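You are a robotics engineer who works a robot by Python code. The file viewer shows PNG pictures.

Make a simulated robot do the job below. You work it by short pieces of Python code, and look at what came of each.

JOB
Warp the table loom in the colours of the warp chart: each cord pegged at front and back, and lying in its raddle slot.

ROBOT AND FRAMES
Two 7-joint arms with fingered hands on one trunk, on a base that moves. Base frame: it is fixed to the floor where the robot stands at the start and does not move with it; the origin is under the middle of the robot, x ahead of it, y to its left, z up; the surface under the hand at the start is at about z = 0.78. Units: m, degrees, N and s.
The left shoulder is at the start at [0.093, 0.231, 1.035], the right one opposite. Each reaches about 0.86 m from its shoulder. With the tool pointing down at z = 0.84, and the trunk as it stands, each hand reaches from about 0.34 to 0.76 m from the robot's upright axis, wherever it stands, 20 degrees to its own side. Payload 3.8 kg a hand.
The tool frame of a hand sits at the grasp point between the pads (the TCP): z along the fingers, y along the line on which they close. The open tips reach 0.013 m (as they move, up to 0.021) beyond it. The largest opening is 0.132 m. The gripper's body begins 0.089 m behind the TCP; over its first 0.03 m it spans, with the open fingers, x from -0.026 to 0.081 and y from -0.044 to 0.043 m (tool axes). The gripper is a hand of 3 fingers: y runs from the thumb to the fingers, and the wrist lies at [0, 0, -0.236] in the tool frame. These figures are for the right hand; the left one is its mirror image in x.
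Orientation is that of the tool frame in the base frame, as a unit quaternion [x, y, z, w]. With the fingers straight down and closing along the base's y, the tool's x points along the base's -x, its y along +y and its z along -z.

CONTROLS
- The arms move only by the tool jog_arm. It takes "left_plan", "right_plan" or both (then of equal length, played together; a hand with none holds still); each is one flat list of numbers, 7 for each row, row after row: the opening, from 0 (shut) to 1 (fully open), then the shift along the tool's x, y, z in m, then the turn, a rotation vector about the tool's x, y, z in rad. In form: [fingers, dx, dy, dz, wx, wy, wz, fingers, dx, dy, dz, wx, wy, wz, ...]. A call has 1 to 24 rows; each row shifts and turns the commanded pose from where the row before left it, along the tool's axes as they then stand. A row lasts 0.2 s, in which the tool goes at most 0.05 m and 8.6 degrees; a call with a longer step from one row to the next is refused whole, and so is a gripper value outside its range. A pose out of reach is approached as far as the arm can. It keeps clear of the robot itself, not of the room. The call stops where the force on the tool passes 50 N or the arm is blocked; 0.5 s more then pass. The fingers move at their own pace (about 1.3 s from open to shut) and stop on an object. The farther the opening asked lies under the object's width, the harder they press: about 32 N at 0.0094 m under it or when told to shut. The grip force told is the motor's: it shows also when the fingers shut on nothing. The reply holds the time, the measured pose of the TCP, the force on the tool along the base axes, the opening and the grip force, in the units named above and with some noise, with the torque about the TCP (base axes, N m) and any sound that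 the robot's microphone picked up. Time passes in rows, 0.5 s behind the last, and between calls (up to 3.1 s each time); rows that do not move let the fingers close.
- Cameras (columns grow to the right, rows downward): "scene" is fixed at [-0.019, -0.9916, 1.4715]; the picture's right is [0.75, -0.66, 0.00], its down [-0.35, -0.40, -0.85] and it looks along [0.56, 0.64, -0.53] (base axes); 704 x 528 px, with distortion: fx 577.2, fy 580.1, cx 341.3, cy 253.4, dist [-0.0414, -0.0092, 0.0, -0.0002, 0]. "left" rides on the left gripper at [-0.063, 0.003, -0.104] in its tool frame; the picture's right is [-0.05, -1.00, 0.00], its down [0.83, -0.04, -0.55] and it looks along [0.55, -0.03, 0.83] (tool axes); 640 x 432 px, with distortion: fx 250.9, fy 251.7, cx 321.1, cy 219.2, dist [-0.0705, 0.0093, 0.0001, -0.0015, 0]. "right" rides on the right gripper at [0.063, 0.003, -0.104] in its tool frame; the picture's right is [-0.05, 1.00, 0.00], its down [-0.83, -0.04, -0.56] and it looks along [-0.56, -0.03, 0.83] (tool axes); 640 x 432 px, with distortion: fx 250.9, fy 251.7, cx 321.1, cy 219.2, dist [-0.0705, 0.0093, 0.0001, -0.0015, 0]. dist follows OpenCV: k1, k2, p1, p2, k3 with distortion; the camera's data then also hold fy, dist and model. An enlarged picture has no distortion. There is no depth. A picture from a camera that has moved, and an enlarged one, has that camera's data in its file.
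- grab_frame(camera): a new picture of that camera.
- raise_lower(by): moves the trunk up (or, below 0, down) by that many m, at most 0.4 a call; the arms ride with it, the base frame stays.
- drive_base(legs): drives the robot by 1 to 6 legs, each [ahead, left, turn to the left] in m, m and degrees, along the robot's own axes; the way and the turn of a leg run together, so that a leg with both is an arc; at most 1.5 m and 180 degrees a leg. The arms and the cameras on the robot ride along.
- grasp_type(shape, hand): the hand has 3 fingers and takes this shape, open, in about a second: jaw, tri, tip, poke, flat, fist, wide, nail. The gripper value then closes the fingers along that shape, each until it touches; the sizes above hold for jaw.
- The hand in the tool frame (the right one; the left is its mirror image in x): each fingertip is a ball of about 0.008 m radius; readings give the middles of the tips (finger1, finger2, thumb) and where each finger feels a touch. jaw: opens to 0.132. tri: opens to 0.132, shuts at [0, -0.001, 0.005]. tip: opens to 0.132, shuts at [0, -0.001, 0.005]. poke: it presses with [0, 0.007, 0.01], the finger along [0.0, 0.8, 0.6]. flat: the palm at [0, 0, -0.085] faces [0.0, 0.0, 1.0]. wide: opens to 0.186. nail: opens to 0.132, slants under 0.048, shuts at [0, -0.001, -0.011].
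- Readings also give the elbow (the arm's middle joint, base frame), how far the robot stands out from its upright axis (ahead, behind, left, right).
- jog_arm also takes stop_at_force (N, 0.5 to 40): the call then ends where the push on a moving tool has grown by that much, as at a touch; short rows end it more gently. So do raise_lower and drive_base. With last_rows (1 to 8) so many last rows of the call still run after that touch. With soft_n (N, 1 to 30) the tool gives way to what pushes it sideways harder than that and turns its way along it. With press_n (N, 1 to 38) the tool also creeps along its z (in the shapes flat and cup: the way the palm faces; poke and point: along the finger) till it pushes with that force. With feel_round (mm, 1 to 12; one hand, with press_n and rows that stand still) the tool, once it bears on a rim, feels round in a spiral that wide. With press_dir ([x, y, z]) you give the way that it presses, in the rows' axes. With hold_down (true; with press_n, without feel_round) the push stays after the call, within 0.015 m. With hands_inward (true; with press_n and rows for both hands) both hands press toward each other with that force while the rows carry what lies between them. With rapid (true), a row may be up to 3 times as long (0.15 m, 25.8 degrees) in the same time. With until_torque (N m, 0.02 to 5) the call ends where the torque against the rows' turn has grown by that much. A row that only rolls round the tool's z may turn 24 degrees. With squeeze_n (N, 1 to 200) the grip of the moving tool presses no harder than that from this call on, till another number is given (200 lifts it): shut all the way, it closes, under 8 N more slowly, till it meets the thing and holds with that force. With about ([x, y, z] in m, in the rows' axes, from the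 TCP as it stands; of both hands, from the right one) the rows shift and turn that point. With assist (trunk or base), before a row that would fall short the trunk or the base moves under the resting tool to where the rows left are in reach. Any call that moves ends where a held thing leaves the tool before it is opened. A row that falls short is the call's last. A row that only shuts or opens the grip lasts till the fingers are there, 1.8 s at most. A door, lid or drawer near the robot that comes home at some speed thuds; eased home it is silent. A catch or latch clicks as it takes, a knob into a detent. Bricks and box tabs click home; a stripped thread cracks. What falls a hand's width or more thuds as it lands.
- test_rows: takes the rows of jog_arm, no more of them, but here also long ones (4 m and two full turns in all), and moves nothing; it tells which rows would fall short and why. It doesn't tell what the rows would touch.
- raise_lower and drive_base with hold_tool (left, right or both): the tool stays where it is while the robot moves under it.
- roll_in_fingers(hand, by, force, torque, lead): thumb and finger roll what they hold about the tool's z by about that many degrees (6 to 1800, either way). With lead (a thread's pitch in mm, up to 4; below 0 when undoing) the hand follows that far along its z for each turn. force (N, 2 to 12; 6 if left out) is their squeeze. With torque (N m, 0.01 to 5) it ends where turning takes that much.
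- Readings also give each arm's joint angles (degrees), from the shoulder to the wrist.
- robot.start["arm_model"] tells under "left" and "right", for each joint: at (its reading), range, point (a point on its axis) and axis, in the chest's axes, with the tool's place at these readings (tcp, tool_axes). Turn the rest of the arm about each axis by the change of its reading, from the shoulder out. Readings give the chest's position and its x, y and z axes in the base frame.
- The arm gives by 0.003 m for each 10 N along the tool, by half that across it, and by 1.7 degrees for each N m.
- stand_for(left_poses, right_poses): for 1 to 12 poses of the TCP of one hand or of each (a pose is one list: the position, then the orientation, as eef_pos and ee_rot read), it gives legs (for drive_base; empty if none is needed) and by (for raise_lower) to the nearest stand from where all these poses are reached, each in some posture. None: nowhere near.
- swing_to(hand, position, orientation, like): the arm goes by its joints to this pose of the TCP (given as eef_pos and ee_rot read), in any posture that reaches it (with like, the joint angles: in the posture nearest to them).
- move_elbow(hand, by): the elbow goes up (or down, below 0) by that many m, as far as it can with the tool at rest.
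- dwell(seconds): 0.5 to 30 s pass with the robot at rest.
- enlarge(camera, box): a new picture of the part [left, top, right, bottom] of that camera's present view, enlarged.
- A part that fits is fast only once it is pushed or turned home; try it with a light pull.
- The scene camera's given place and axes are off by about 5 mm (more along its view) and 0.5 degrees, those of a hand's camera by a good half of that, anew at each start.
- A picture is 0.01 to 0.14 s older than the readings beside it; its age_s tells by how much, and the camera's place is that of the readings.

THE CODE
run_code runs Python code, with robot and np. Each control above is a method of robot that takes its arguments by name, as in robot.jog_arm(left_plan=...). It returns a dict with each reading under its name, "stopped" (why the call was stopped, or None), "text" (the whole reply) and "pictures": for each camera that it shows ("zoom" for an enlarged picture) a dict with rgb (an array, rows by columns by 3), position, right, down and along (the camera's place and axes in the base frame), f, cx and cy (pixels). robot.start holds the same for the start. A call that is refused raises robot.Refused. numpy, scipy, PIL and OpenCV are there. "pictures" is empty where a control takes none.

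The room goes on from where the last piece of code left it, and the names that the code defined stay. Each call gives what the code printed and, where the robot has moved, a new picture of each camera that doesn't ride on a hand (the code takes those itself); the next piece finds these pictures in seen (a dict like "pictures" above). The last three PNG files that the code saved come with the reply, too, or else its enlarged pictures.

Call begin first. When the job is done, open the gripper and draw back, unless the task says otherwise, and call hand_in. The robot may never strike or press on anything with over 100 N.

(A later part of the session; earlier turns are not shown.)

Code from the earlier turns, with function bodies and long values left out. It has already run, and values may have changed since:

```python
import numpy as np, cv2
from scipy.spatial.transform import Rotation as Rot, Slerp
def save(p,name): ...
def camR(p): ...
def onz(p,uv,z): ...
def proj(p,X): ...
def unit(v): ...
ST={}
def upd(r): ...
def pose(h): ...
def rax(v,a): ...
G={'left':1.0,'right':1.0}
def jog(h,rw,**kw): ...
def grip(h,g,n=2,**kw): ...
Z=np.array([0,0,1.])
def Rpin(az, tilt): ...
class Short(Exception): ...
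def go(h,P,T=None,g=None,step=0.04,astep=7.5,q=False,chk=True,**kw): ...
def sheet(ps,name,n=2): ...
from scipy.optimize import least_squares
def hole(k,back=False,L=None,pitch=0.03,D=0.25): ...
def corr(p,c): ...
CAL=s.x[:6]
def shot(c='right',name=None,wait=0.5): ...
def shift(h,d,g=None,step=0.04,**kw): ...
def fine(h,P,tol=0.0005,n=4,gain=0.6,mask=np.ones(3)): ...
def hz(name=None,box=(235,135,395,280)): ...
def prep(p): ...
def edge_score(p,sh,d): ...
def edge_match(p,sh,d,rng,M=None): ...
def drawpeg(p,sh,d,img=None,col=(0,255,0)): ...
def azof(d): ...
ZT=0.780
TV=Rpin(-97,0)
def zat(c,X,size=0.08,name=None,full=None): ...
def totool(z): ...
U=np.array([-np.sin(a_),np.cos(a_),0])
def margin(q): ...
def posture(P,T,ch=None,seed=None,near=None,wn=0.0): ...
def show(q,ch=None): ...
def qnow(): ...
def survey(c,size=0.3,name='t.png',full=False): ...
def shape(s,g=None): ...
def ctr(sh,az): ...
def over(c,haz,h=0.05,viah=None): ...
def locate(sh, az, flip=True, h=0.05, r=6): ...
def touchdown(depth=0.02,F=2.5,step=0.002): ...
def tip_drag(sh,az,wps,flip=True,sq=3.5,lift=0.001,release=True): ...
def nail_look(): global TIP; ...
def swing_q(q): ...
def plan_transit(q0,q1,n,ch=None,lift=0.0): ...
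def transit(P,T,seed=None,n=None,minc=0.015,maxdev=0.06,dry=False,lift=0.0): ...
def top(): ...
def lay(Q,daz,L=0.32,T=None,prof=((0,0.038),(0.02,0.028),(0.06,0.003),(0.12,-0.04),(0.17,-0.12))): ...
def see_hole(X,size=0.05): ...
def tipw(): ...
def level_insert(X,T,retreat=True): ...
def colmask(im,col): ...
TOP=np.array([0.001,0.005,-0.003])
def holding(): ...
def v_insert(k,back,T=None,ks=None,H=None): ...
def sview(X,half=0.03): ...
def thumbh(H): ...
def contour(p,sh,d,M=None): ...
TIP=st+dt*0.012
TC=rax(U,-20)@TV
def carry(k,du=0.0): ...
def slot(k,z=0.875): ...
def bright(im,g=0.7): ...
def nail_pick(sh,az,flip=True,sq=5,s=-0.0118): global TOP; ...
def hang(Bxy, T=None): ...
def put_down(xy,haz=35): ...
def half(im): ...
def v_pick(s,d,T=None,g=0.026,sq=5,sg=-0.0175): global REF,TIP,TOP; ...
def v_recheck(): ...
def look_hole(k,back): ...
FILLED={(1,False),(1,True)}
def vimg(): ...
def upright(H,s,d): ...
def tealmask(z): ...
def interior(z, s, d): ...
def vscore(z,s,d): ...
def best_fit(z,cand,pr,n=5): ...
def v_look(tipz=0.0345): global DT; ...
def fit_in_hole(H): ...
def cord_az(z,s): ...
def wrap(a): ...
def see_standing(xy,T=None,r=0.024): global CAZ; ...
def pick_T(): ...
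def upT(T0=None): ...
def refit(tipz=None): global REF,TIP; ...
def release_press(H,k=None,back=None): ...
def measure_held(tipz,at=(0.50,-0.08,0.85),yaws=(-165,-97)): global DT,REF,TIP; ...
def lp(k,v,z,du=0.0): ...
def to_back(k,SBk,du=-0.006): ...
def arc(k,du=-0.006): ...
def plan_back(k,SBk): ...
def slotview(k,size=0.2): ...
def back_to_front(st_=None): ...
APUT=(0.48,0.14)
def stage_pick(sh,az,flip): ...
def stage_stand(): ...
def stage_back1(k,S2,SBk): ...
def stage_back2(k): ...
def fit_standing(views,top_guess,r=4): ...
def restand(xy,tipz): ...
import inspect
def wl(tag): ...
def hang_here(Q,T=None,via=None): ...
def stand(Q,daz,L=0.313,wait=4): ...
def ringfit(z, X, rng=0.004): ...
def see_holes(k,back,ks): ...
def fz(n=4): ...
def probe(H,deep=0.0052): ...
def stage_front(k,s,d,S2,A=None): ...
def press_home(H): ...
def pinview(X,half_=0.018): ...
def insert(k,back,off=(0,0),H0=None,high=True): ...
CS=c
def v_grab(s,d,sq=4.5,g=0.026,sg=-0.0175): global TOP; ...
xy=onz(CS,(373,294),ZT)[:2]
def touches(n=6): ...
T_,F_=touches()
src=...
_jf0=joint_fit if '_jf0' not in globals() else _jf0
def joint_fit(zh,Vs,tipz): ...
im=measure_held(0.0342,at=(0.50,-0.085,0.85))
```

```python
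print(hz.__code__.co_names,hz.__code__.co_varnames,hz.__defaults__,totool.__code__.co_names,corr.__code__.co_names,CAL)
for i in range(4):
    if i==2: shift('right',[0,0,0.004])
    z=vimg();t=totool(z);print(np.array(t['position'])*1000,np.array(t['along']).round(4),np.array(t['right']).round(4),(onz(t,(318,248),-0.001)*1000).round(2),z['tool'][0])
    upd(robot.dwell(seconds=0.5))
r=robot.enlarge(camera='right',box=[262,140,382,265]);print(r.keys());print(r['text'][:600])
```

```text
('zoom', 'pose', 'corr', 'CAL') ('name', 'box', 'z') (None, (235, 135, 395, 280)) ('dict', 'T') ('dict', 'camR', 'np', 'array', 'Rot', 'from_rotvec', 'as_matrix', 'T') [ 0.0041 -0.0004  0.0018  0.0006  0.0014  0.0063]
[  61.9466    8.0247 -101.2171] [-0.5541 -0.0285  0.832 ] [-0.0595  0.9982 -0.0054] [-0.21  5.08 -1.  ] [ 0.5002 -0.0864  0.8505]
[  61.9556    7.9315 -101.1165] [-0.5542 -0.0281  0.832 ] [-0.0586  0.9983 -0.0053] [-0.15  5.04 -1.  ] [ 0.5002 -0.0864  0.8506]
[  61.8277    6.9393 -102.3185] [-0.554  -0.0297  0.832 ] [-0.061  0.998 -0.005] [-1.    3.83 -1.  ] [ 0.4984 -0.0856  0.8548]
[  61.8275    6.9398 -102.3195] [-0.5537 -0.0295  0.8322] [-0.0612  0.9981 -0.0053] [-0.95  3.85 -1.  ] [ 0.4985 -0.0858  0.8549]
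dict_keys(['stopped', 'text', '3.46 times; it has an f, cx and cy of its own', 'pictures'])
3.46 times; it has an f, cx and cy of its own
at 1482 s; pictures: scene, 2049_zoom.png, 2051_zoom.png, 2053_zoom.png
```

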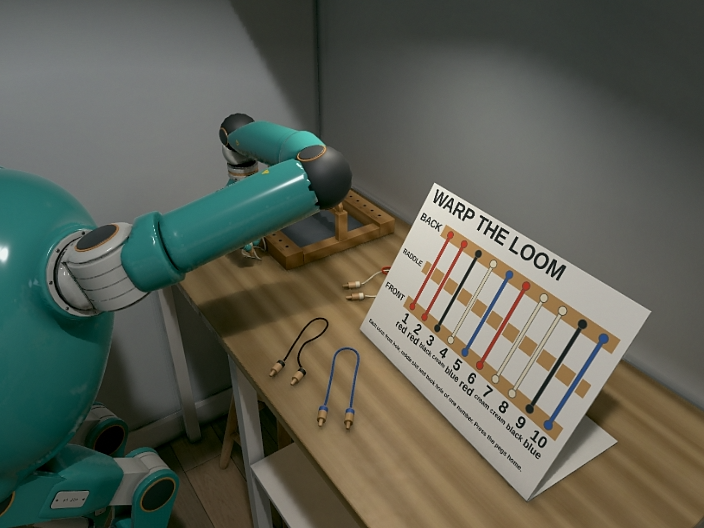

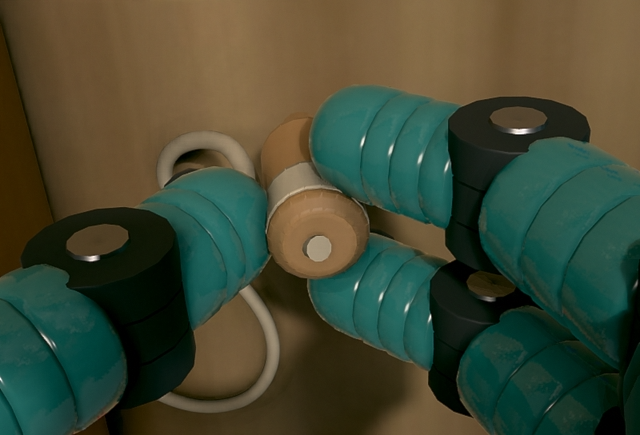

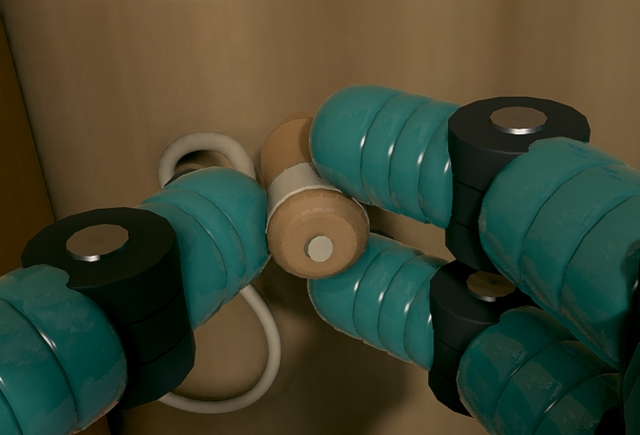

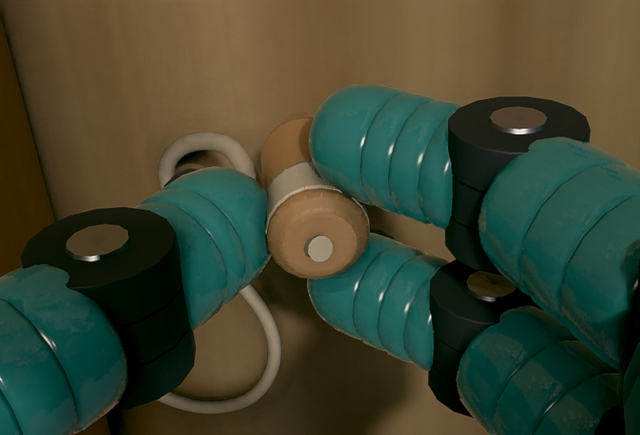

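```python
E=[];C=[];CR=[];ER=[]
for i in range(10):
    dz=0.003*(1 if i%2 else -1)
    r=upd(robot.jog_arm(right_plan=[G['right'],0,0,dz,0,0,0, G['right'],0,0,0,0,0,0]))
    p,R=pose('right');c=robot.grab_frame(camera='right')['pictures']['right']
    E.append(p);C.append(c['position']);CR.append(camR(c));ER.append(R)
    print(dz,p*1000,np.array(c['position'])*1000,(R.T@(np.array(c['position'])-p)*1000).round(2),list(r['pictures'].keys()))
E=np.array(E);C=np.array(C)
print('eef std',E[::2].std(0)*1000,E[1::2].std(0)*1000,'cam std',C[::2].std(0)*1000,C[1::2].std(0)*1000)
print('rot noise eef',np.degrees(Rot.from_matrix([ER[0].T@x for x in ER]).as_rotvec()).std(0),'cam',np.degrees(Rot.from_matrix([CR[0].T@x for x in CR]).as_rotvec()).std(0))
print(c['position'],c['right'],c['down'],c['along'])
save(c,'a.png')
```

```text
-0.003 [499.5 -82.9 856.5] [ 489.4 -147.7  961.4] [  66.17    2.14 -104.51] []
0.003 [498.9 -85.9 854.3] [ 488.6 -145.6  957. ] [  61.12    2.97 -102.34] []
-0.003 [498.9 -84.7 856.3] [ 488.9 -147.2  962.5] [  63.88    2.33 -105.82] []
0.003 [499.8 -85.3 854.9] [ 489.9 -148.   959.9] [  64.06    2.2  -104.62] []
-0.003 [500.1 -85.6 857.8] [ 490.1 -146.8  962.1] [  62.58    2.49 -103.93] []
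0.003 [500.7 -85.1 854.8] [ 490.2 -147.   959.2] [  63.34    2.9  -104.03] []
-0.003 [499.1 -85.  856.3] [ 489.2 -146.5  961. ] [  62.87    2.35 -104.33] []
0.003 [500.5 -85.1 853.7] [ 489.1 -146.7  957.3] [  63.15    3.82 -103.22] []
-0.003 [498.7 -84.4 856.2] [ 488.4 -145.6  961.1] [  62.62    2.79 -104.53] []
0.003 [500.3 -83.5 853.7] [ 488.7 -148.1  958.2] [  66.15    3.65 -104.11] []
eef std [0.4964 0.902  0.598 ] [0.6437 0.796  0.5154] cam std [0.5621 0.706  0.5845] [0.6419 0.9196 1.1016]
rot noise eef [0. 0. 0.] cam [0.0451 0.0381 0.0564]
[ 0.4887 -0.1481  0.9582] [-0.9832  0.183   0.0016] [0.1536 0.82   0.5515] [ 0.0996  0.5424 -0.8342]
at 1488 s; pictures: scene, a.png
```

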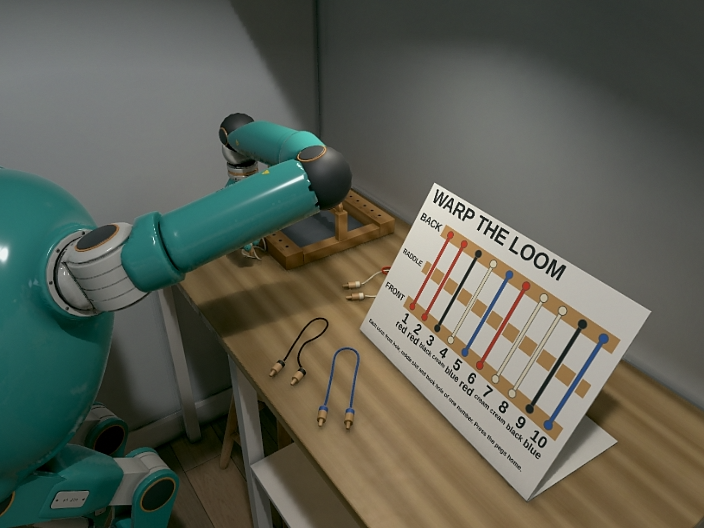

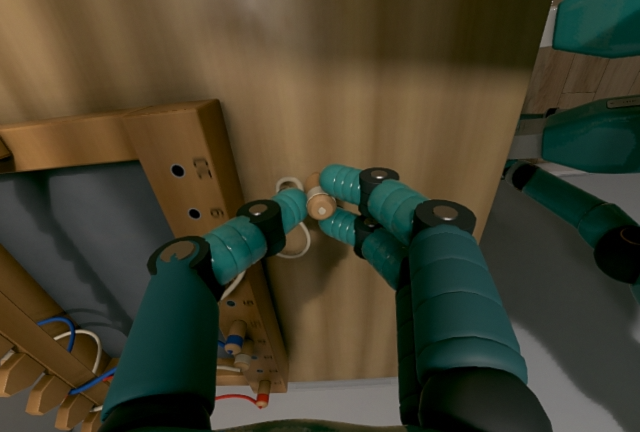

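```python
A0=Rot.from_matrix([R_.T@c_ for R_,c_ in zip(ER,CR)]).mean().as_matrix();C0=np.array([0.063,0.003,-0.104]);print(A0.T)
src='''
def _rigid(p):
    P,R=pose('right');M=R@A0;p['position']=P+R@C0;p['right'],p['down'],p['along']=M[:,0],M[:,1],M[:,2];return p
def cam(c,name=None):
    p=dict(robot.grab_frame(camera=c)['pictures'][c])
    if name: save(p,name)
    return _rigid(p) if c=='right' else p
def zoom(c,box,name=None):
    p=dict(robot.enlarge(camera=c,box=[int(round(x)) for x in box])['pictures']['zoom'])
    if name: save(p,name)
    return _rigid(p) if c=='right' else p
def touch_centre(n=5):
    T_=[]
    for i in range(n):
        if i: jog('right',[[G['right'],0,0,0,0,0,0]])
        t=ST['right_touch']
        if t and len(t)==3 and all(x is not None and len(x)==3 for x in t): T_.append(t)
    if len(T_)<3: return None
    t=np.mean(T_,0);r=least_squares(lambda c: np.linalg.norm(t[:,:2]-c,axis=1)-0.007,[0,0.003]);return r.x
def joint_fit(zh,Vs,tipz,tc=None):
    s,d,_=_jf0(zh,Vs,tipz)
    views=[totool(zh)]+[totool(v) for v in Vs]
    for v in views[1:]:
        v.pop('_g',None);ch,_=prep(v);v['_g']=(ch,cv2.dilate(cv2.morphologyEx(tealmask(v).astype(np.uint8),cv2.MORPH_OPEN,np.ones((3,3),np.uint8)),np.ones((5,5),np.uint8)))
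    nv=len(views);offs=[np.zeros(3)]
    for v in views[1:]:
        b=max((edge_score(v,s+(v['right']*a+v['down']*c)*1e-3,d),a,c) for a in np.arange(-3.3,3.4,0.3) for c in np.arange(-2.4,2.5,0.3))
        offs.append((v['right']*b[1]+v['down']*b[2])*1e-3)
    ms=[edge_match(v,s+o,d,0.0005) for v,o in zip(views,offs)]
    def un(x):
        d=unit([x[3]*0.03,x[4]*0.03,1]);s=x[:3]*1e-3+d*0.0175
        return s,d,[np.zeros(3)]+[(views[i+1]['right']*x[5+2*i]+views[i+1]['down']*x[6+2*i])*1e-3 for i in range(nv-1)]
    x=np.r_[(s-d*0.0175)*1000,d[:2]/d[2]/0.03,np.ravel([[o@v['right']*1000,o@v['down']*1000] for v,o in zip(views[1:],offs[1:])])]
    gz=(tipz-0.0295)*1000
    for it in range(3):
        s,d,o=un(x)
        if it: ms=[edge_match(v,s+oo,d,0.0005) for v,oo in zip(views,o)]
        def res(x):
            s2,d2,o2=un(x);r=[]
            for v,oo,o0,(q,n,w,sc) in zip(views,o2,o,ms):
                X,_=contour(v,s2+oo,d2)
                if len(X)!=len(q): X=contour(v,s+o0,d)[0]+(s2+oo-s-o0)
                e=((proj(v,X)-q)*n).sum(1)/sc*1000*w/0.15
                r.append(np.sign(e)*np.sqrt(np.log1p(e*e)*16/max(10,(w>0).sum())))
            r.append(np.r_[(x[2]-gz)/0.8,x[5:]/1.0,0 if tc is None else (x[0]-tc[0]*1000)/0.6]);return np.concatenate(r)
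        x=least_squares(res,x,max_nfev=30).x
    s,d,o=un(x);print('  refit d',d.round(3),'tip',s+d*0.012,'grip',x[:3].round(1),'touch',None if tc is None else (tc*1000).round(1),'offs',x[5:].round(1))
    return s,d,[drawpeg(v,s+oo,d,bright(v['rgb'])) for v,oo in zip(views,o)]
def measure_held(tipz,at=(0.50,-0.08,0.85),yaws=(-165,-97)):
    global TIP,DT,REF
    Vs=[]
    for a_ in yaws:
        go('right',at,Rpin(a_,0),q=True,step=0.02);upd(robot.dwell(seconds=0.5));p,R=pose('right')
        c=sview(p-Z*0.02);c['tool']=(p,R);Vs.append(c)
    tc=touch_centre()
    s,d,ims=joint_fit(vimg(),Vs,tipz,tc);TIP=s+d*0.012;DT=d;REF=(s,d,hz(box=(262,150,372,260))['rgb'])
    return np.hstack([ims[0][20:420,130:490]]+ims[1:])
'''
exec(src);open('lib26.py','w').write(src)
for i in range(2):
    im=measure_held(0.0345,at=(0.50,-0.09,0.85))
save(im,'v.png')
```

```text
[[-0.0564  0.9984  0.0004]
 [-0.8299 -0.0467 -0.556 ]
 [-0.5551 -0.0317  0.8312]]
joint d [ 0.016 -0.073  0.997] tip [0.0023 0.0012 0.0335] offs [2.3 0.8 0.  1.1]
  refit d [ 0.011 -0.08   0.997] tip [0.0014 0.001  0.0345] grip [1.1 3.4 5.1] touch [1.  3.5] offs [ 1.6 -0.1  0.1  0.4]
joint d [ 0.012 -0.074  0.997] tip [0.0022 0.0012 0.0333] offs [1.3 1.2 1.4 0. ]
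  refit d [ 0.008 -0.076  0.997] tip [0.0014 0.0011 0.0343] grip [1.2 3.4 4.9] touch [0.9 3.4] offs [ 0.7  0.9  1.6 -0.5]
at 1501 s; pictures: scene, v.png
```

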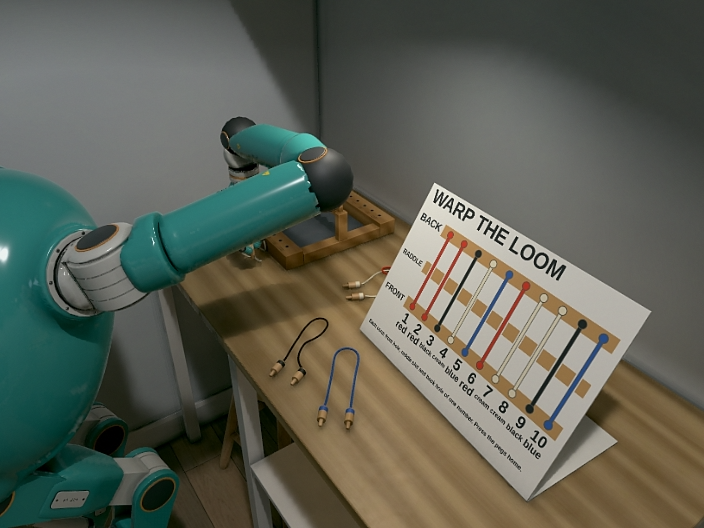

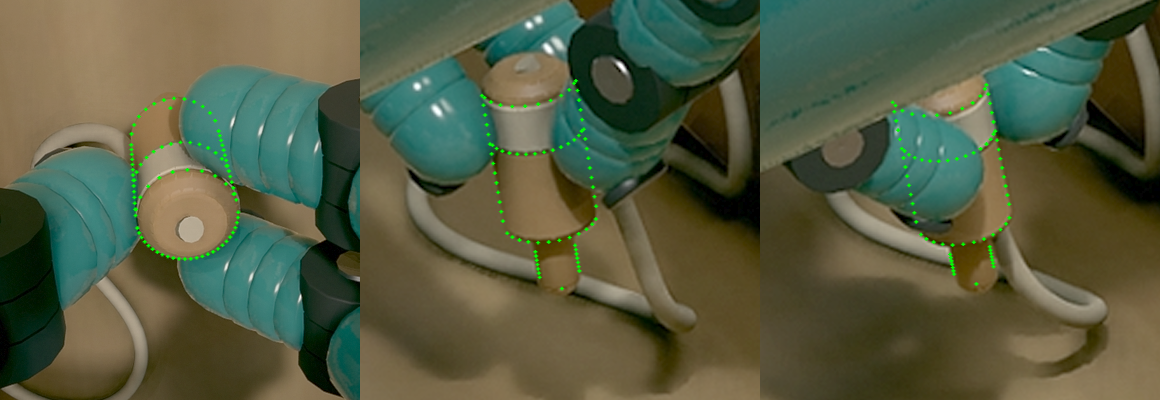

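```python
src='''
def probe(H,deep=0.0055):
    # H is consistent with the present reading; all further moves are relative
    t=tipw()-H;shift('right',[-t[0],-t[1],0.003-t[2]],step=0.002);f0=fz(4);log=[];zs=[]
    zs.append((tipw()-H)[2])
    for dz in (0.005,deep-0.002):
        r=shift('right',[0,0,-dz],step=0.001,stop_at_force=2.5);st=r['stopped'];f=fz(3)-f0;t=tipw()-H
        log.append(((t*1000).round(1).tolist(),f.round(1).tolist(),bool(st)))
        if st or f[2]>1.8: break
    print('probe',np.round(zs,4),log);return -t[2],f,len(log)==2
def insert(k,back,off=(0,0)):
    X=hole(k,back);T=upT();ks=[j for j in (k+1,k+2) if j<=10 and (j,back) not in FILLED]
    o,im=v_recheck()
    if max(abs(o[0]),abs(o[1]))>6: save(im,'a.png');raise Short('peg has shifted')
    go('right',X-T@TIP+Z*0.02+U*0.006,T,step=0.012,q=True,stop_at_force=6);holding()
    H=see_holes(k,back,[k]+ks[:1])
    if H is None:
        go('right',X-T@TIP+Z*0.028+U*0.010,T,step=0.012,q=True,stop_at_force=6);H=see_holes(k,back,[k]+ks[:1])
    if H is None: save(bright(hz(box=(200,60,440,300))['rgb']),'a.png');raise Short('no hole seen')
    if ks:
        t=tipw()-H;shift('right',[-t[0],-t[1],0.005-t[2]],step=0.004,stop_at_force=4);holding()
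        H1=see_holes(k,back,ks)
        if H1 is not None: H=H1;print('rest',((tipw()-H)*1000).round(1))
        else: H=tipw()-Z*0.005
    H=H+np.array([off[0],off[1],0])*1e-3
    dep,f,two=probe(H)
    o,im=v_recheck();b=bright(sview(X+Z*0.008)['rgb'])
    ok=max(abs(o[0]),abs(o[1]))<=7 and dep>0.0032 and two and f[2]<2.8
    globals()['HH']=H
    return H,ok,[im,np.vstack([half(bright(hz(box=(235,100,395,280))['rgb'])),cv2.resize(b[:300],(320,240))])]
def v_grab(s,d,sq=4.5,g=0.026,sg=-0.0175):
    global TOP
    T=pick_T();c=s+d*sg;Pt=c-T@np.array([0.0,0.0028,0.0047]);shape('tip',0.2)
    go('right',Pt+Z*0.024,T,q=True,step=0.02)
    A=shot();z=zat('right',s+Z*0.013,0.06,None,A);z['above']=True
    s2,d2,sc=fit_standing([z],s+Z*0.013,3)
    if sc>0.6 and np.linalg.norm(s2-s)<0.004 and d2[2]<-0.995: s=s2
    Pt=s+Z*-sg-pose('right')[1]@np.array([0.0,0.0028,0.0047]);d=-Z
    go('right',Pt,None,step=0.005,q=True,chk=False);z1=pose('right')[0][2]
    grip('right',0.085,n=1,squeeze_n=sq);grip('right',g,squeeze_n=sq)
    p,R=pose('right');tz=(Pt[2]+z1+p[2])/3-ZT;TOP=np.array([0,0.004,-0.003])
    shift('right',[0,0,0.03],step=0.005);ws=[]
    for i in range(4):
        upd(robot.dwell(seconds=1.0));ws.append(ST['right_width'])
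        if ws[-1]<0.007: break
    print('V',sc,'tz %.4f'%tz,'w',ws,'gf',ST['right_grip_force']);holding()
    im=measure_held(tz-0.0003,at=(0.50,-0.088,0.85))
    if np.linalg.norm(TIP-[0,0.002,0.0345])>0.0045 or DT[2]<0.985 or abs(TIP[0])>0.003: save(im,'a.png');raise Short('check the in-hand fit')
    return im
'''
exec(src);open('lib27.py','w').write(src)
to_back(7,(0.105,-0.04,28))
o,im=v_recheck();sheet([slotview(7,0.22),im],'b.png')
```

```text
base [0.0882, -0.0396, 28.1] chest z 1.0114
base [0.1045, -0.0388, 28.0] chest z 1.0106
[155  80 -84 115 -81 107  99] m8 elbow [ 0.56 -0.3   1.19] arm (0.068, 'fore', 'shelf') all (0.056, 'hand0', 'shelf')
[131  70 -88  59 -76  98  53] m16 elbow [ 0.61 -0.24  1.11] arm (0.075, 'fore', 'backwall') all (0.017, 'hand10', 'backwall')
top shift px (0, 4, 0.73) w 0.0055
at 1522 s; pictures: scene, b.png
```

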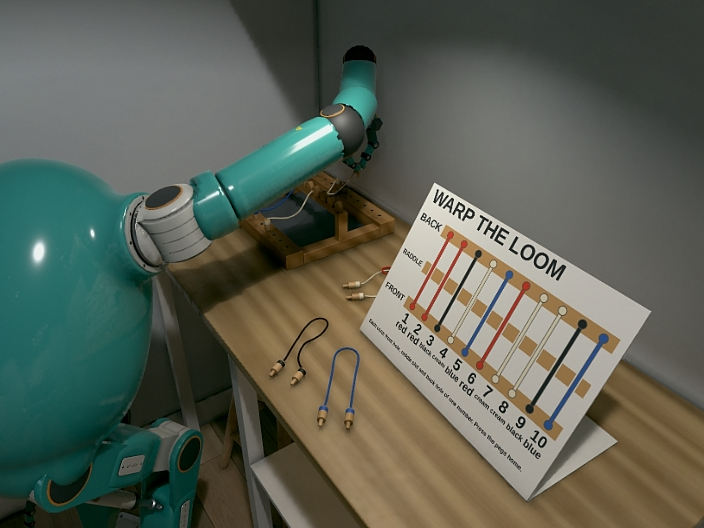

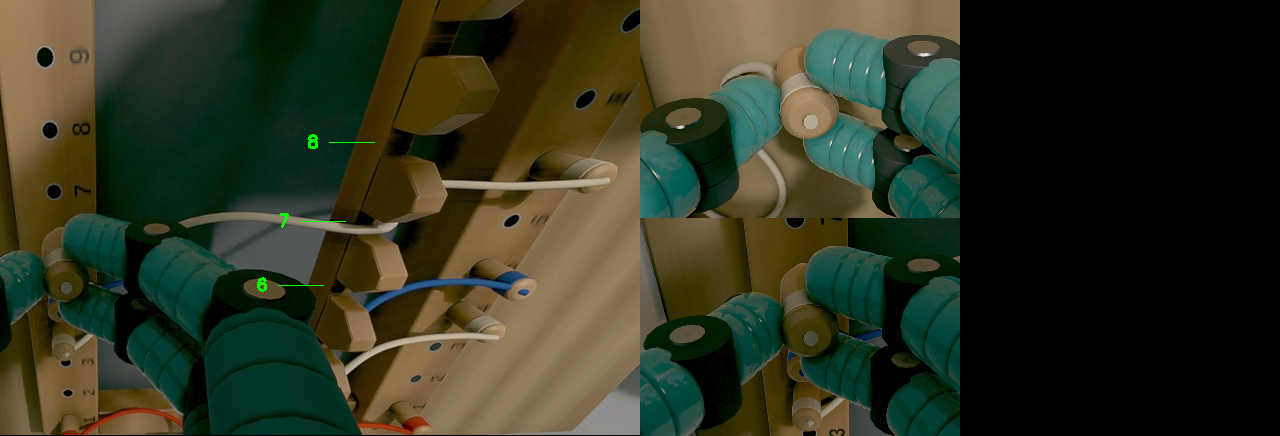

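```python
src='''
def refit_held():
    global TIP,DT,REF
    tc=touch_centre(4);v=totool(vimg());s0=TIP-DT*0.012;x0=np.r_[(s0-DT*0.0175)*1000,DT[:2]/DT[2]/0.03]
    un=lambda x:(x[:3]*1e-3+unit([x[3]*0.03,x[4]*0.03,1])*0.0175,unit([x[3]*0.03,x[4]*0.03,1]))
    x=max(((edge_score(v,*un(x0+[a,b,0,c,e]))-0.002*(a*a+b*b+0.3*c*c+0.3*e*e),tuple(x0+[a,b,0,c,e])) for a in np.arange(-1.2,1.3,0.4) for b in np.arange(-1.2,1.3,0.4) for c in (-1,0,1) for e in (-1,0,1)))[1];x=np.array(x)
    for rng in (0.0006,0.0005,0.0004):
        s,d=un(x);q,n,w,sc=edge_match(v,s,d,rng)
        def res(x):
            s2,d2=un(x);X,_=contour(v,s2,d2)
            if len(X)!=len(q): X=contour(v,s,d)[0]+(s2-s)
            e=((proj(v,X)-q)*n).sum(1)/sc*1000*w/0.15
            return np.r_[np.sign(e)*np.sqrt(np.log1p(e*e)*16/max(10,(w>0).sum())),(x[2]-x0[2])/0.4,(x[3:]-x0[3:])/0.8,[0,0] if tc is None else (x[:2]-tc*1000)/0.6]
        x=least_squares(res,x,max_nfev=30).x
    s,d=un(x);print('refit: tip',TIP,'->',s+d*0.012,'d',d.round(3),'grip',x[:3].round(1),'touch',None if tc is None else (tc*1000).round(1))
    TIP=s+d*0.012;DT=d;REF=(s,d,hz(box=(262,150,372,260))['rgb'])
    return drawpeg(v,s,d,bright(v['rgb']))
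'''
exec(src);open('lib28.py','w').write(src)
go('right',hole(7,True)-upT()@TIP+Z*0.035+U*0.004,upT(),step=0.012,q=True)
save(refit_held(),'v.png')
```

```text
refit: tip [0.0014 0.0011 0.0343] -> [0.0009 0.002  0.0347] d [-0.006 -0.036  0.999] grip [1.1 3.1 5.2] touch [0.4 3.9]
at 1524 s; pictures: scene, v.png
```

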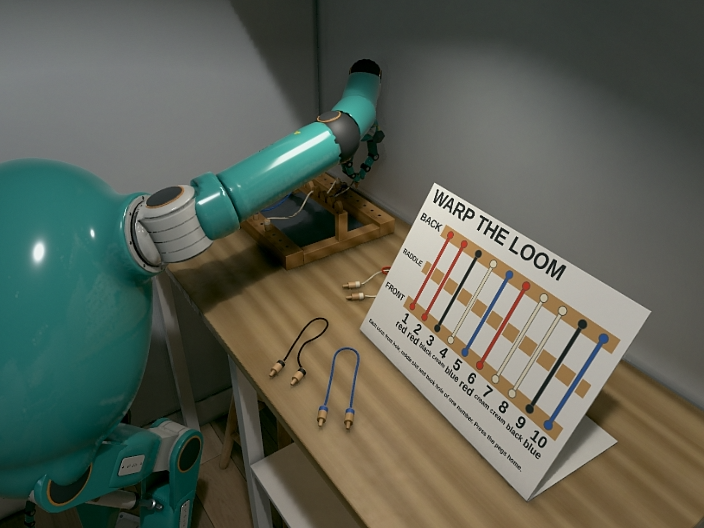

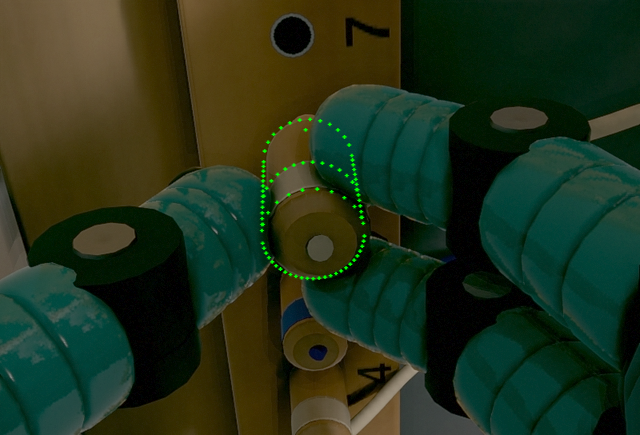

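```python
src='''
_mh=measure_held if '_mh' not in globals() else _mh
def measure_held(tipz,at=(0.50,-0.088,0.85),yaws=(-165,-97)):
    global TC
    im=_mh(tipz,at,yaws);TC=touch_centre(5);return im
def follow_touch():
    global TIP,TC
    tc=touch_centre(6)
    if tc is None or TC is None: print('touch missing',ST['right_touch']);return
    e=tc-TC;print('touch moved',(e*1000).round(1))
    if np.linalg.norm(e)>0.0003: TIP=TIP+np.r_[e*0.8,0];TC=tc
def stage_back2(k):
    follow_touch();H,ok,ims=insert(k,True)
    if not ok: sheet(ims,'a.png');raise Short('check the insertion')
    ok,im0=release_press(H,k,True)
    go('right',lp(k,0.2,0.96,-0.02),rax(U,-10)@TV,step=0.02,q=True)
    sheet([slotview(k,0.3),np.hstack([ims[1],im0])],'a.png')
    if not ok: raise Short('no snap')
def stage_front(k,s,d,S2,A=None):
    im=v_grab(s,d);save(im,'v.png')
    hang(APUT if A is None else A);stand(S2,azof(hole(k)-np.array([*S2,0])),wait=6)
    transit(hole(k)-TV@TIP+Z*0.06+U*0.01,TV);holding()
    follow_touch();H,ok,ims=insert(k,False)
    if not ok: sheet(ims,'a.png');raise Short('check the insertion')
    ok,im0=release_press(H,k,False);sheet(ims+[im0],'a.png',3)
    if not ok: raise Short('no snap')
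    shift('right',[0,0,0.03])
'''
exec(src);open('lib29.py','w').write(src)
TIP=np.array([0.0010,0.0016,0.0344]);DT=unit([0.004,-0.07,1]);TC=np.array([0.0004,0.0039])
stage_back2(7)
```

```text
touch moved [-0.   0.1]
top shift px (0, 0, 1.0) w 0.0055
holes [(7, [-1.2, 0.0], 0.97), (8, [-1.4, -0.1], 0.96)]
holes [(8, [-1.3, 0.1], 0.96), (9, [-1.5, -0.4], 0.95)]
rest [ 0.1 -0.2  5.3]
probe [0.0025] [([0.4, -0.1, -1.7], [0.3, -0.3, -0.8], False), ([0.2, 0.6, -5.0], [0.2, 0.5, 1.5], False)]
top shift px (0, 2, 0.93) w 0.0055
press: touch 0.0341 end 0.0255 ['heard: snap'] [0.7 0.2 0.9]
at 1549 s; pictures: scene, a.png
```

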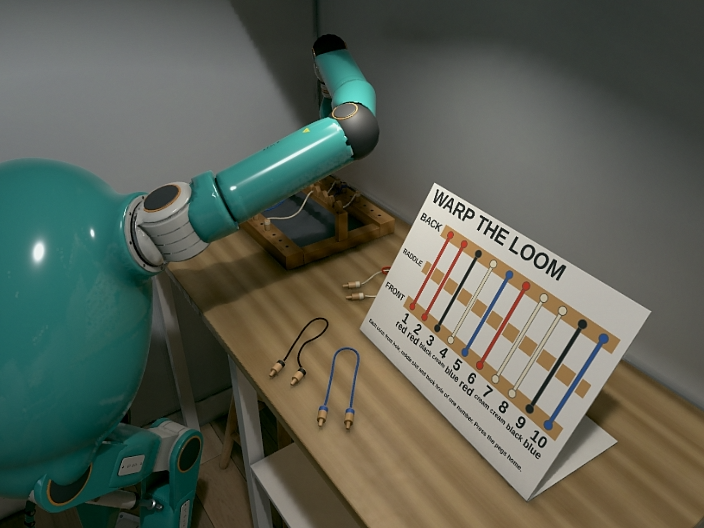

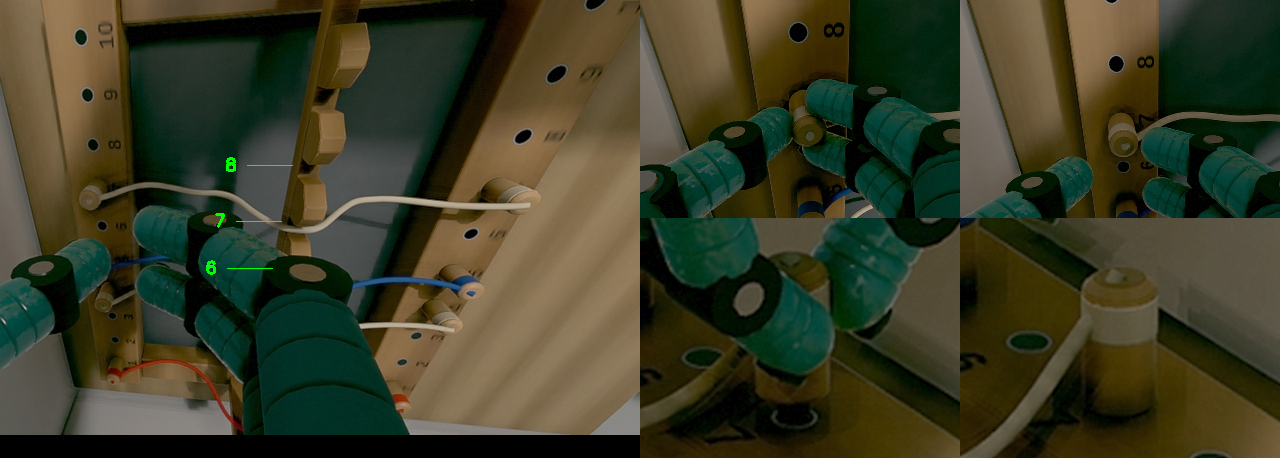

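```python
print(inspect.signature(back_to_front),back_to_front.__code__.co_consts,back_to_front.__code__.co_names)
grip('right',0.8)
P=np.array([0.76,-0.20,0.97]);T=Rpin(-100,12)
transit(P,T,dry=True)
transit(P,T)
z=survey([0.76,-0.36],0.44,full=True);save(bright(z['rgb']),'a.png')
```

```text
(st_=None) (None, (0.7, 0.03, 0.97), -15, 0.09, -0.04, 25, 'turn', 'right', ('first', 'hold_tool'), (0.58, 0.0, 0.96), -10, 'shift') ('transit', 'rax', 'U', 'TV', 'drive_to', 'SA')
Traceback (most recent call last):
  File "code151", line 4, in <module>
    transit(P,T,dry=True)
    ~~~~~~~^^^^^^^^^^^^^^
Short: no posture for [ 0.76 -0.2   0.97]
at 1551 s; pictures: scene
```

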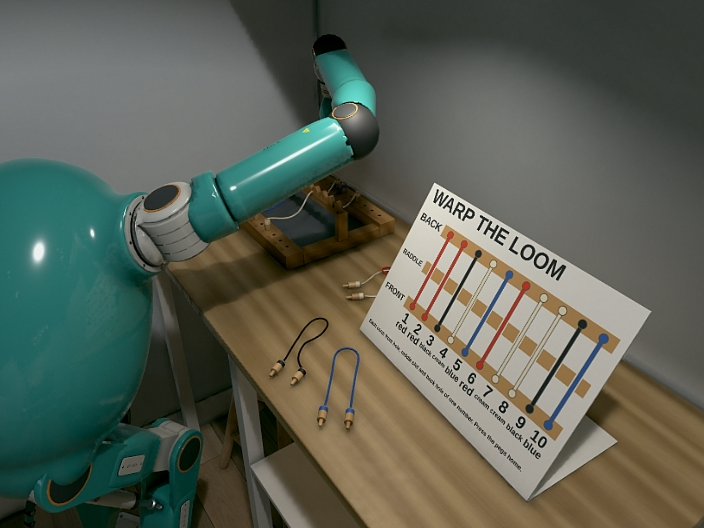

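```python
print(Rpin(0,30).T)
for P in ([0.76,-0.20,0.92],[0.74,-0.18,0.95],[0.78,-0.2,0.9]):
    for nm,T in (('TV',TV),('t-10',rax(U,-10)@TV),('t-20',rax(U,-20)@TV),('R-70',Rpin(-70,15)),('R-50',Rpin(-50,20))):
        print(P,nm,show(posture(np.array(P),T)))
```

```text
[[ 0.866  0.     0.5  ]
 [ 0.    -1.     0.   ]
 [ 0.5    0.    -0.866]]
[0.76, -0.2, 0.92] TV [ 146  100 -105   91  -73   95   54] m20 elbow [ 0.54 -0.4   1.12] arm (0.086, 'fore', 'chart') all (0.059, 'hand9', 'raddle')
[0.76, -0.2, 0.92] t-10 [ 145  104 -102  101  -82   91   60] m24 elbow [ 0.52 -0.42  1.11] arm (0.092, 'fore', 'chart') all (0.05, 'hand9', 'raddle')
[0.76, -0.2, 0.92] t-20 [138 108 -94 112 -91  87  67] m27 elbow [ 0.51 -0.43  1.11] arm (0.1, 'fore', 'chart') all (0.04, 'hand9', 'raddle')
[0.76, -0.2, 0.92] R-70 [ 154   94 -116   96  -81   98   34] m16 elbow [ 0.55 -0.37  1.14] arm (0.108, 'fore', 'chart') all (0.062, 'hand9', 'raddle')
[0.76, -0.2, 0.92] R-50 [ 151   97 -110  104  -89   97   20] m17 elbow [ 0.54 -0.39  1.13] arm (0.105, 'fore', 'chart') all (0.071, 'hand9', 'raddle')
[0.74, -0.18, 0.95] TV [ 149   99 -104   93  -71   99   59] m16 elbow [ 0.54 -0.39  1.13] arm (0.103, 'fore', 'chart') all (0.084, 'hand9', 'raddle')
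[0.74, -0.18, 0.95] t-10 [ 149  103 -100  104  -80   95   64] m19 elbow [ 0.52 -0.41  1.12] arm (0.107, 'fore', 'chart') all (0.074, 'hand9', 'raddle')
[0.74, -0.18, 0.95] t-20 [143 107 -92 113 -88  93  70] m22 elbow [ 0.51 -0.42  1.11] arm (0.112, 'fore', 'chart') all (0.064, 'hand9', 'raddle')
[0.74, -0.18, 0.95] R-70 [ 158   93 -115   97  -79  102   38] m12 elbow [ 0.54 -0.36  1.15] arm (0.121, 'upper', 'chart') all (0.082, 'hand9', 'raddle')
[0.74, -0.18, 0.95] R-50 [ 155   95 -110  105  -86  101   23] m13 elbow [ 0.54 -0.38  1.14] arm (0.117, 'upper', 'chart') all (0.086, 'hand9', 'raddle')
[0.78, -0.2, 0.9] TV [ 144   97 -108   86  -72   91   51] m23 elbow [ 0.55 -0.38  1.12] arm (0.079, 'fore', 'chart') all (0.045, 'hand9', 'raddle')
[0.78, -0.2, 0.9] t-10 [ 143  102 -105   98  -82   86   58] m26 elbow [ 0.53 -0.41  1.11] arm (0.083, 'fore', 'chart') all (0.035, 'hand9', 'raddle')
[0.78, -0.2, 0.9] t-20 [137 107 -97 108 -92  83  65] m32 elbow [ 0.52 -0.42  1.11] arm (0.089, 'fore', 'chart') all (0.025, 'hand9', 'raddle')
[0.78, -0.2, 0.9] R-70 [ 147   92 -112   92  -83   95   32] m19 elbow [ 0.56 -0.36  1.13] arm (0.098, 'fore', 'chart') all (0.048, 'hand9', 'raddle')
[0.78, -0.2, 0.9] R-50 [ 149   95 -113  100  -90   93   18] m21 elbow [ 0.55 -0.38  1.13] arm (0.1, 'fore', 'chart') all (0.059, 'hand9', 'raddle')
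at 1551 s; pictures: none, as the robot has not moved
```

```python
P=np.array([0.745,-0.19,0.95]);T=rax(U,-5)@TV
transit(P,T)
z=survey([0.76,-0.38],0.44,full=True);save(bright(z['rgb']),'a.png')
```

```text
at 1553 s; pictures: scene, t.png, a.png
```

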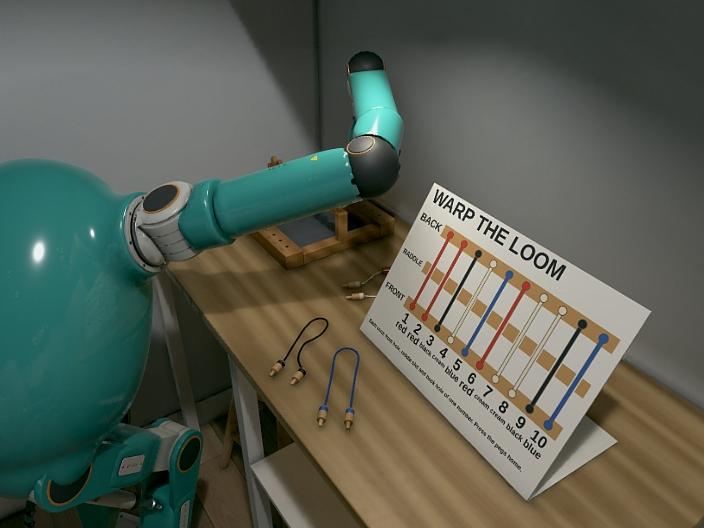

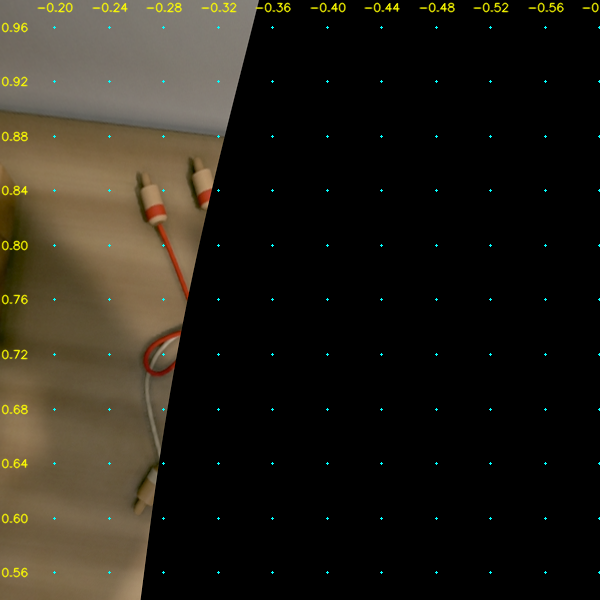

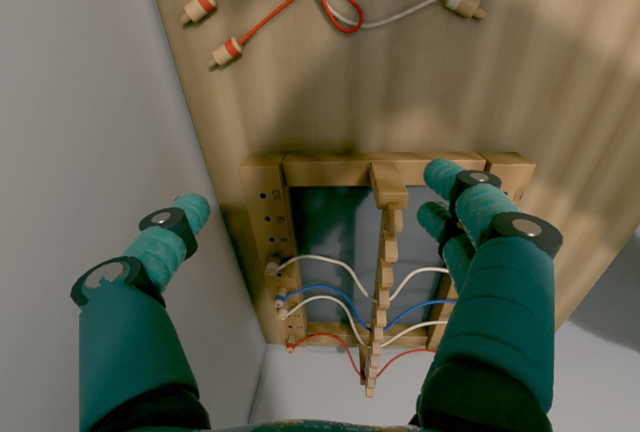

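```python
for P in ([0.78,-0.30,0.92],[0.78,-0.33,0.90],[0.80,-0.36,0.88]):
    for nm,T in (('R-80,30',Rpin(-80,30)),('R-60,30',Rpin(-60,30)),('R-60,45',Rpin(-60,45)),('R-40,40',Rpin(-40,40))):
        print(P,nm,show(posture(np.array(P),T)))
```

```text
[0.78, -0.3, 0.92] R-80,30 [ 158   97 -126   92  -94  104   36] m11 elbow [ 0.54 -0.38  1.14] arm (0.092, 'fore', 'chart') all (0.053, 'hand10', 'backwall')
[0.78, -0.3, 0.92] R-60,30 [ 156  105 -118  103 -102  101   20] m13 elbow [ 0.52 -0.42  1.12] arm (0.087, 'fore', 'chart') all (0.069, 'hand10', 'backwall')
[0.78, -0.3, 0.92] R-60,45 [ 157  100 -125  110 -112  104   29] m10 elbow [ 0.53 -0.4   1.13] arm (0.096, 'fore', 'chart') all (0.075, 'hand10', 'backwall')
[0.78, -0.3, 0.92] R-40,40 [ 118  113  -80  118 -113   95    9] m19 elbow [ 0.49 -0.45  1.1 ] arm (0.096, 'fore', 'chart') all (0.092, 'hand8', 'chart')
[0.78, -0.33, 0.9] R-80,30 [ 154  101 -124   94  -97  102   33] m12 elbow [ 0.53 -0.4   1.12] arm (0.072, 'fore', 'chart') all (0.049, 'hand10', 'backwall')
[0.78, -0.33, 0.9] R-60,30 [ 136  109 -100  104 -104   99   17] m15 elbow [ 0.51 -0.44  1.1 ] arm (0.07, 'fore', 'chart') all (0.066, 'hand10', 'backwall')
[0.78, -0.33, 0.9] R-60,45 [ 147  106 -118  111 -117  103   27] m12 elbow [ 0.52 -0.42  1.11] arm (0.081, 'fore', 'chart') all (0.071, 'hand10', 'backwall')
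[0.78, -0.33, 0.9] R-40,40 [ 114  117  -81  118 -115   89    8] m25 elbow [ 0.47 -0.46  1.1 ] arm (0.087, 'fore', 'chart') all (0.08, 'hand8', 'chart')
[0.8, -0.36, 0.88] R-80,30 [ 151  101 -125   88  -99   97   29] m18 elbow [ 0.53 -0.41  1.12] arm (0.052, 'fore', 'chart') all (0.026, 'hand10', 'backwall')
[0.8, -0.36, 0.88] R-60,30 [ 121  110  -90   99 -105   93   13] m21 elbow [ 0.5  -0.44  1.1 ] arm (0.047, 'fore', 'chart') all (0.042, 'hand10', 'backwall')
[0.8, -0.36, 0.88] R-60,45 [ 127  108 -101  107 -119   98   23] m17 elbow [ 0.51 -0.43  1.1 ] arm (0.06, 'fore', 'chart') all (0.048, 'hand10', 'backwall')
[0.8, -0.36, 0.88] R-40,40 [ 105  118  -79  114 -116   81    5] m28 elbow [ 0.47 -0.46  1.11] arm (0.064, 'fore', 'chart') all (0.064, 'fore', 'chart')
at 1553 s; pictures: none, as the robot has not moved
```

```python
grip('right',0.4)
transit([0.78,-0.31,0.915],Rpin(-65,38))
z=survey([0.74,-0.40],0.44,full=True);save(bright(z['rgb']),'a.png');print(show(qnow()))
```

```text
[ 147  102 -113  104 -107  105   28] m10 elbow [ 0.53 -0.41  1.12] arm (0.085, 'fore', 'chart') all (0.066, 'hand10', 'backwall')
at 1557 s; pictures: scene, t.png, a.png
```

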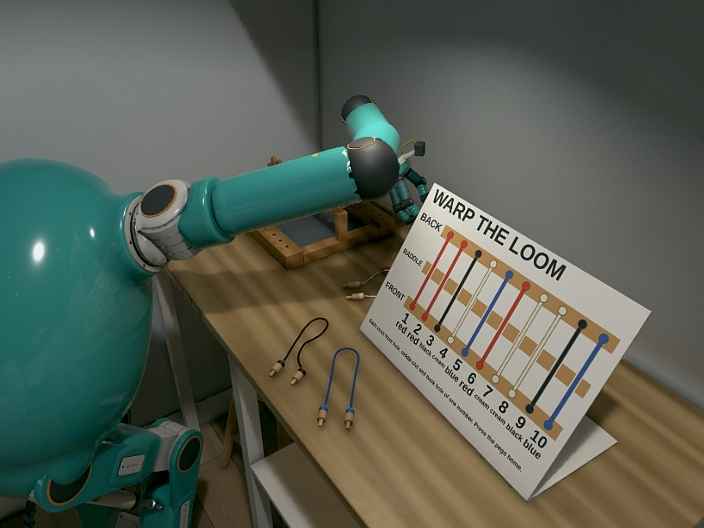

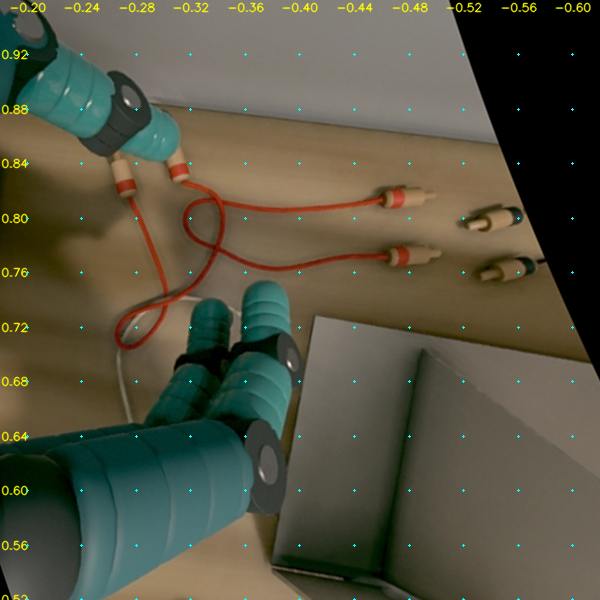

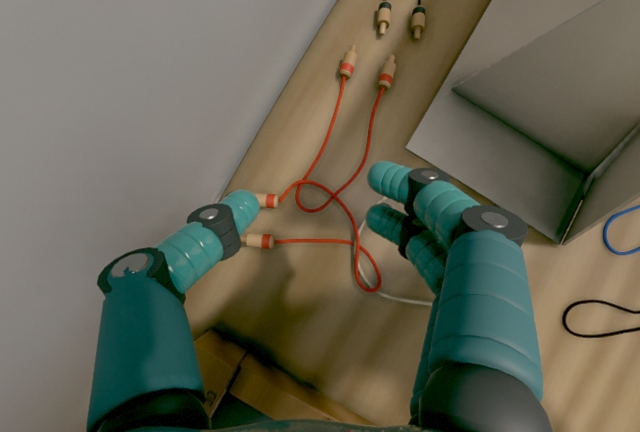

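```python
for t in (0,-6,-12):
    for P,a in (([0.833,-0.272,0.83],195),([0.833,-0.272,0.796],195),([0.76,-0.245,0.796],195),([0.68,-0.225,0.796],200),([0.62,-0.21,0.796],210),([0.55,-0.20,0.796],230)):
        print(t,P,show(posture(np.array(P),Rpin(a,t))))
```

```text
0 [0.833, -0.272, 0.83] [ 140   95 -122   71  -66   79  101] m24 elbow [ 0.56 -0.37  1.11] arm (0.038, 'fore', 'chart') all (0.014, 'hand5', 'backwall')
0 [0.833, -0.272, 0.796] [ 140   93 -130   72  -63   72  100] m16 elbow [ 0.56 -0.37  1.11] arm (0.035, 'fore', 'chart') all (0.014, 'hand5', 'backwall')
0 [0.76, -0.245, 0.796] [ 129  105 -108   96  -76   76  117] m38 elbow [ 0.53 -0.42  1.1 ] arm (0.037, 'fore', 'chart') all (0.031, 'hand9', 'frame')
0 [0.68, -0.225, 0.796] [107 113 -83 116 -79  76 126] m27 elbow [ 0.49 -0.45  1.1 ] arm (0.068, 'fore', 'chart') all (0.013, 'hand9', 'raddle')
0 [0.62, -0.21, 0.796] [113 117 -87 130 -81  76 125] m14 elbow [ 0.47 -0.46  1.1 ] arm (0.098, 'fore', 'chart') all (0.016, 'hand9', 'frame')
0 [0.55, -0.2, 0.796] unreachable
-6 [0.833, -0.272, 0.83] [ 145   99 -125   79  -71   73  105] m21 elbow [ 0.54 -0.4   1.11] arm (0.031, 'fore', 'chart') all (0.027, 'hand5', 'backwall')
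-6 [0.833, -0.272, 0.796] [ 141   98 -127   79  -70   67  104] m19 elbow [ 0.54 -0.39  1.11] arm (0.023, 'fore', 'chart') all (0.023, 'fore', 'chart')
-6 [0.76, -0.245, 0.796] [117 109 -95 102 -81  72 121] m38 elbow [ 0.51 -0.44  1.09] arm (0.039, 'fore', 'chart') all (0.033, 'hand9', 'frame')
-6 [0.68, -0.225, 0.796] [105 117 -82 121 -83  70 128] m22 elbow [ 0.47 -0.46  1.1 ] arm (0.076, 'fore', 'chart') all (0.017, 'hand9', 'raddle')
-6 [0.62, -0.21, 0.796] [111 121 -87 134 -85  70 126] m9 elbow [ 0.45 -0.47  1.1 ] arm (0.108, 'fore', 'chart') all (0.018, 'hand9', 'frame')
-6 [0.55, -0.2, 0.796] unreachable
-12 [0.833, -0.272, 0.83] [ 129  105 -105   86  -78   70  109] m41 elbow [ 0.52 -0.42  1.1 ] arm (0.022, 'fore', 'chart') all (0.022, 'fore', 'chart')
-12 [0.833, -0.272, 0.796] [ 136  104 -119   87  -77   63  109] m28 elbow [ 0.53 -0.42  1.1 ] arm (0.018, 'fore', 'chart') all (0.018, 'fore', 'chart')
-12 [0.76, -0.245, 0.796] [ 98 113 -77 107 -84  65 124] m34 elbow [ 0.49 -0.45  1.1 ] arm (0.043, 'fore', 'chart') all (0.035, 'hand9', 'frame')
-12 [0.68, -0.225, 0.796] [103 120 -82 126 -87  64 131] m17 elbow [ 0.46 -0.47  1.11] arm (0.086, 'fore', 'chart') all (0.021, 'hand9', 'raddle')
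-12 [0.62, -0.21, 0.796] [103 126 -82 138 -88  62 128] m5 elbow [ 0.43 -0.48  1.12] arm (0.119, 'fore', 'chart') all (0.02, 'hand9', 'frame')
-12 [0.55, -0.2, 0.796] unreachable
at 1557 s; pictures: none, as the robot has not moved
```

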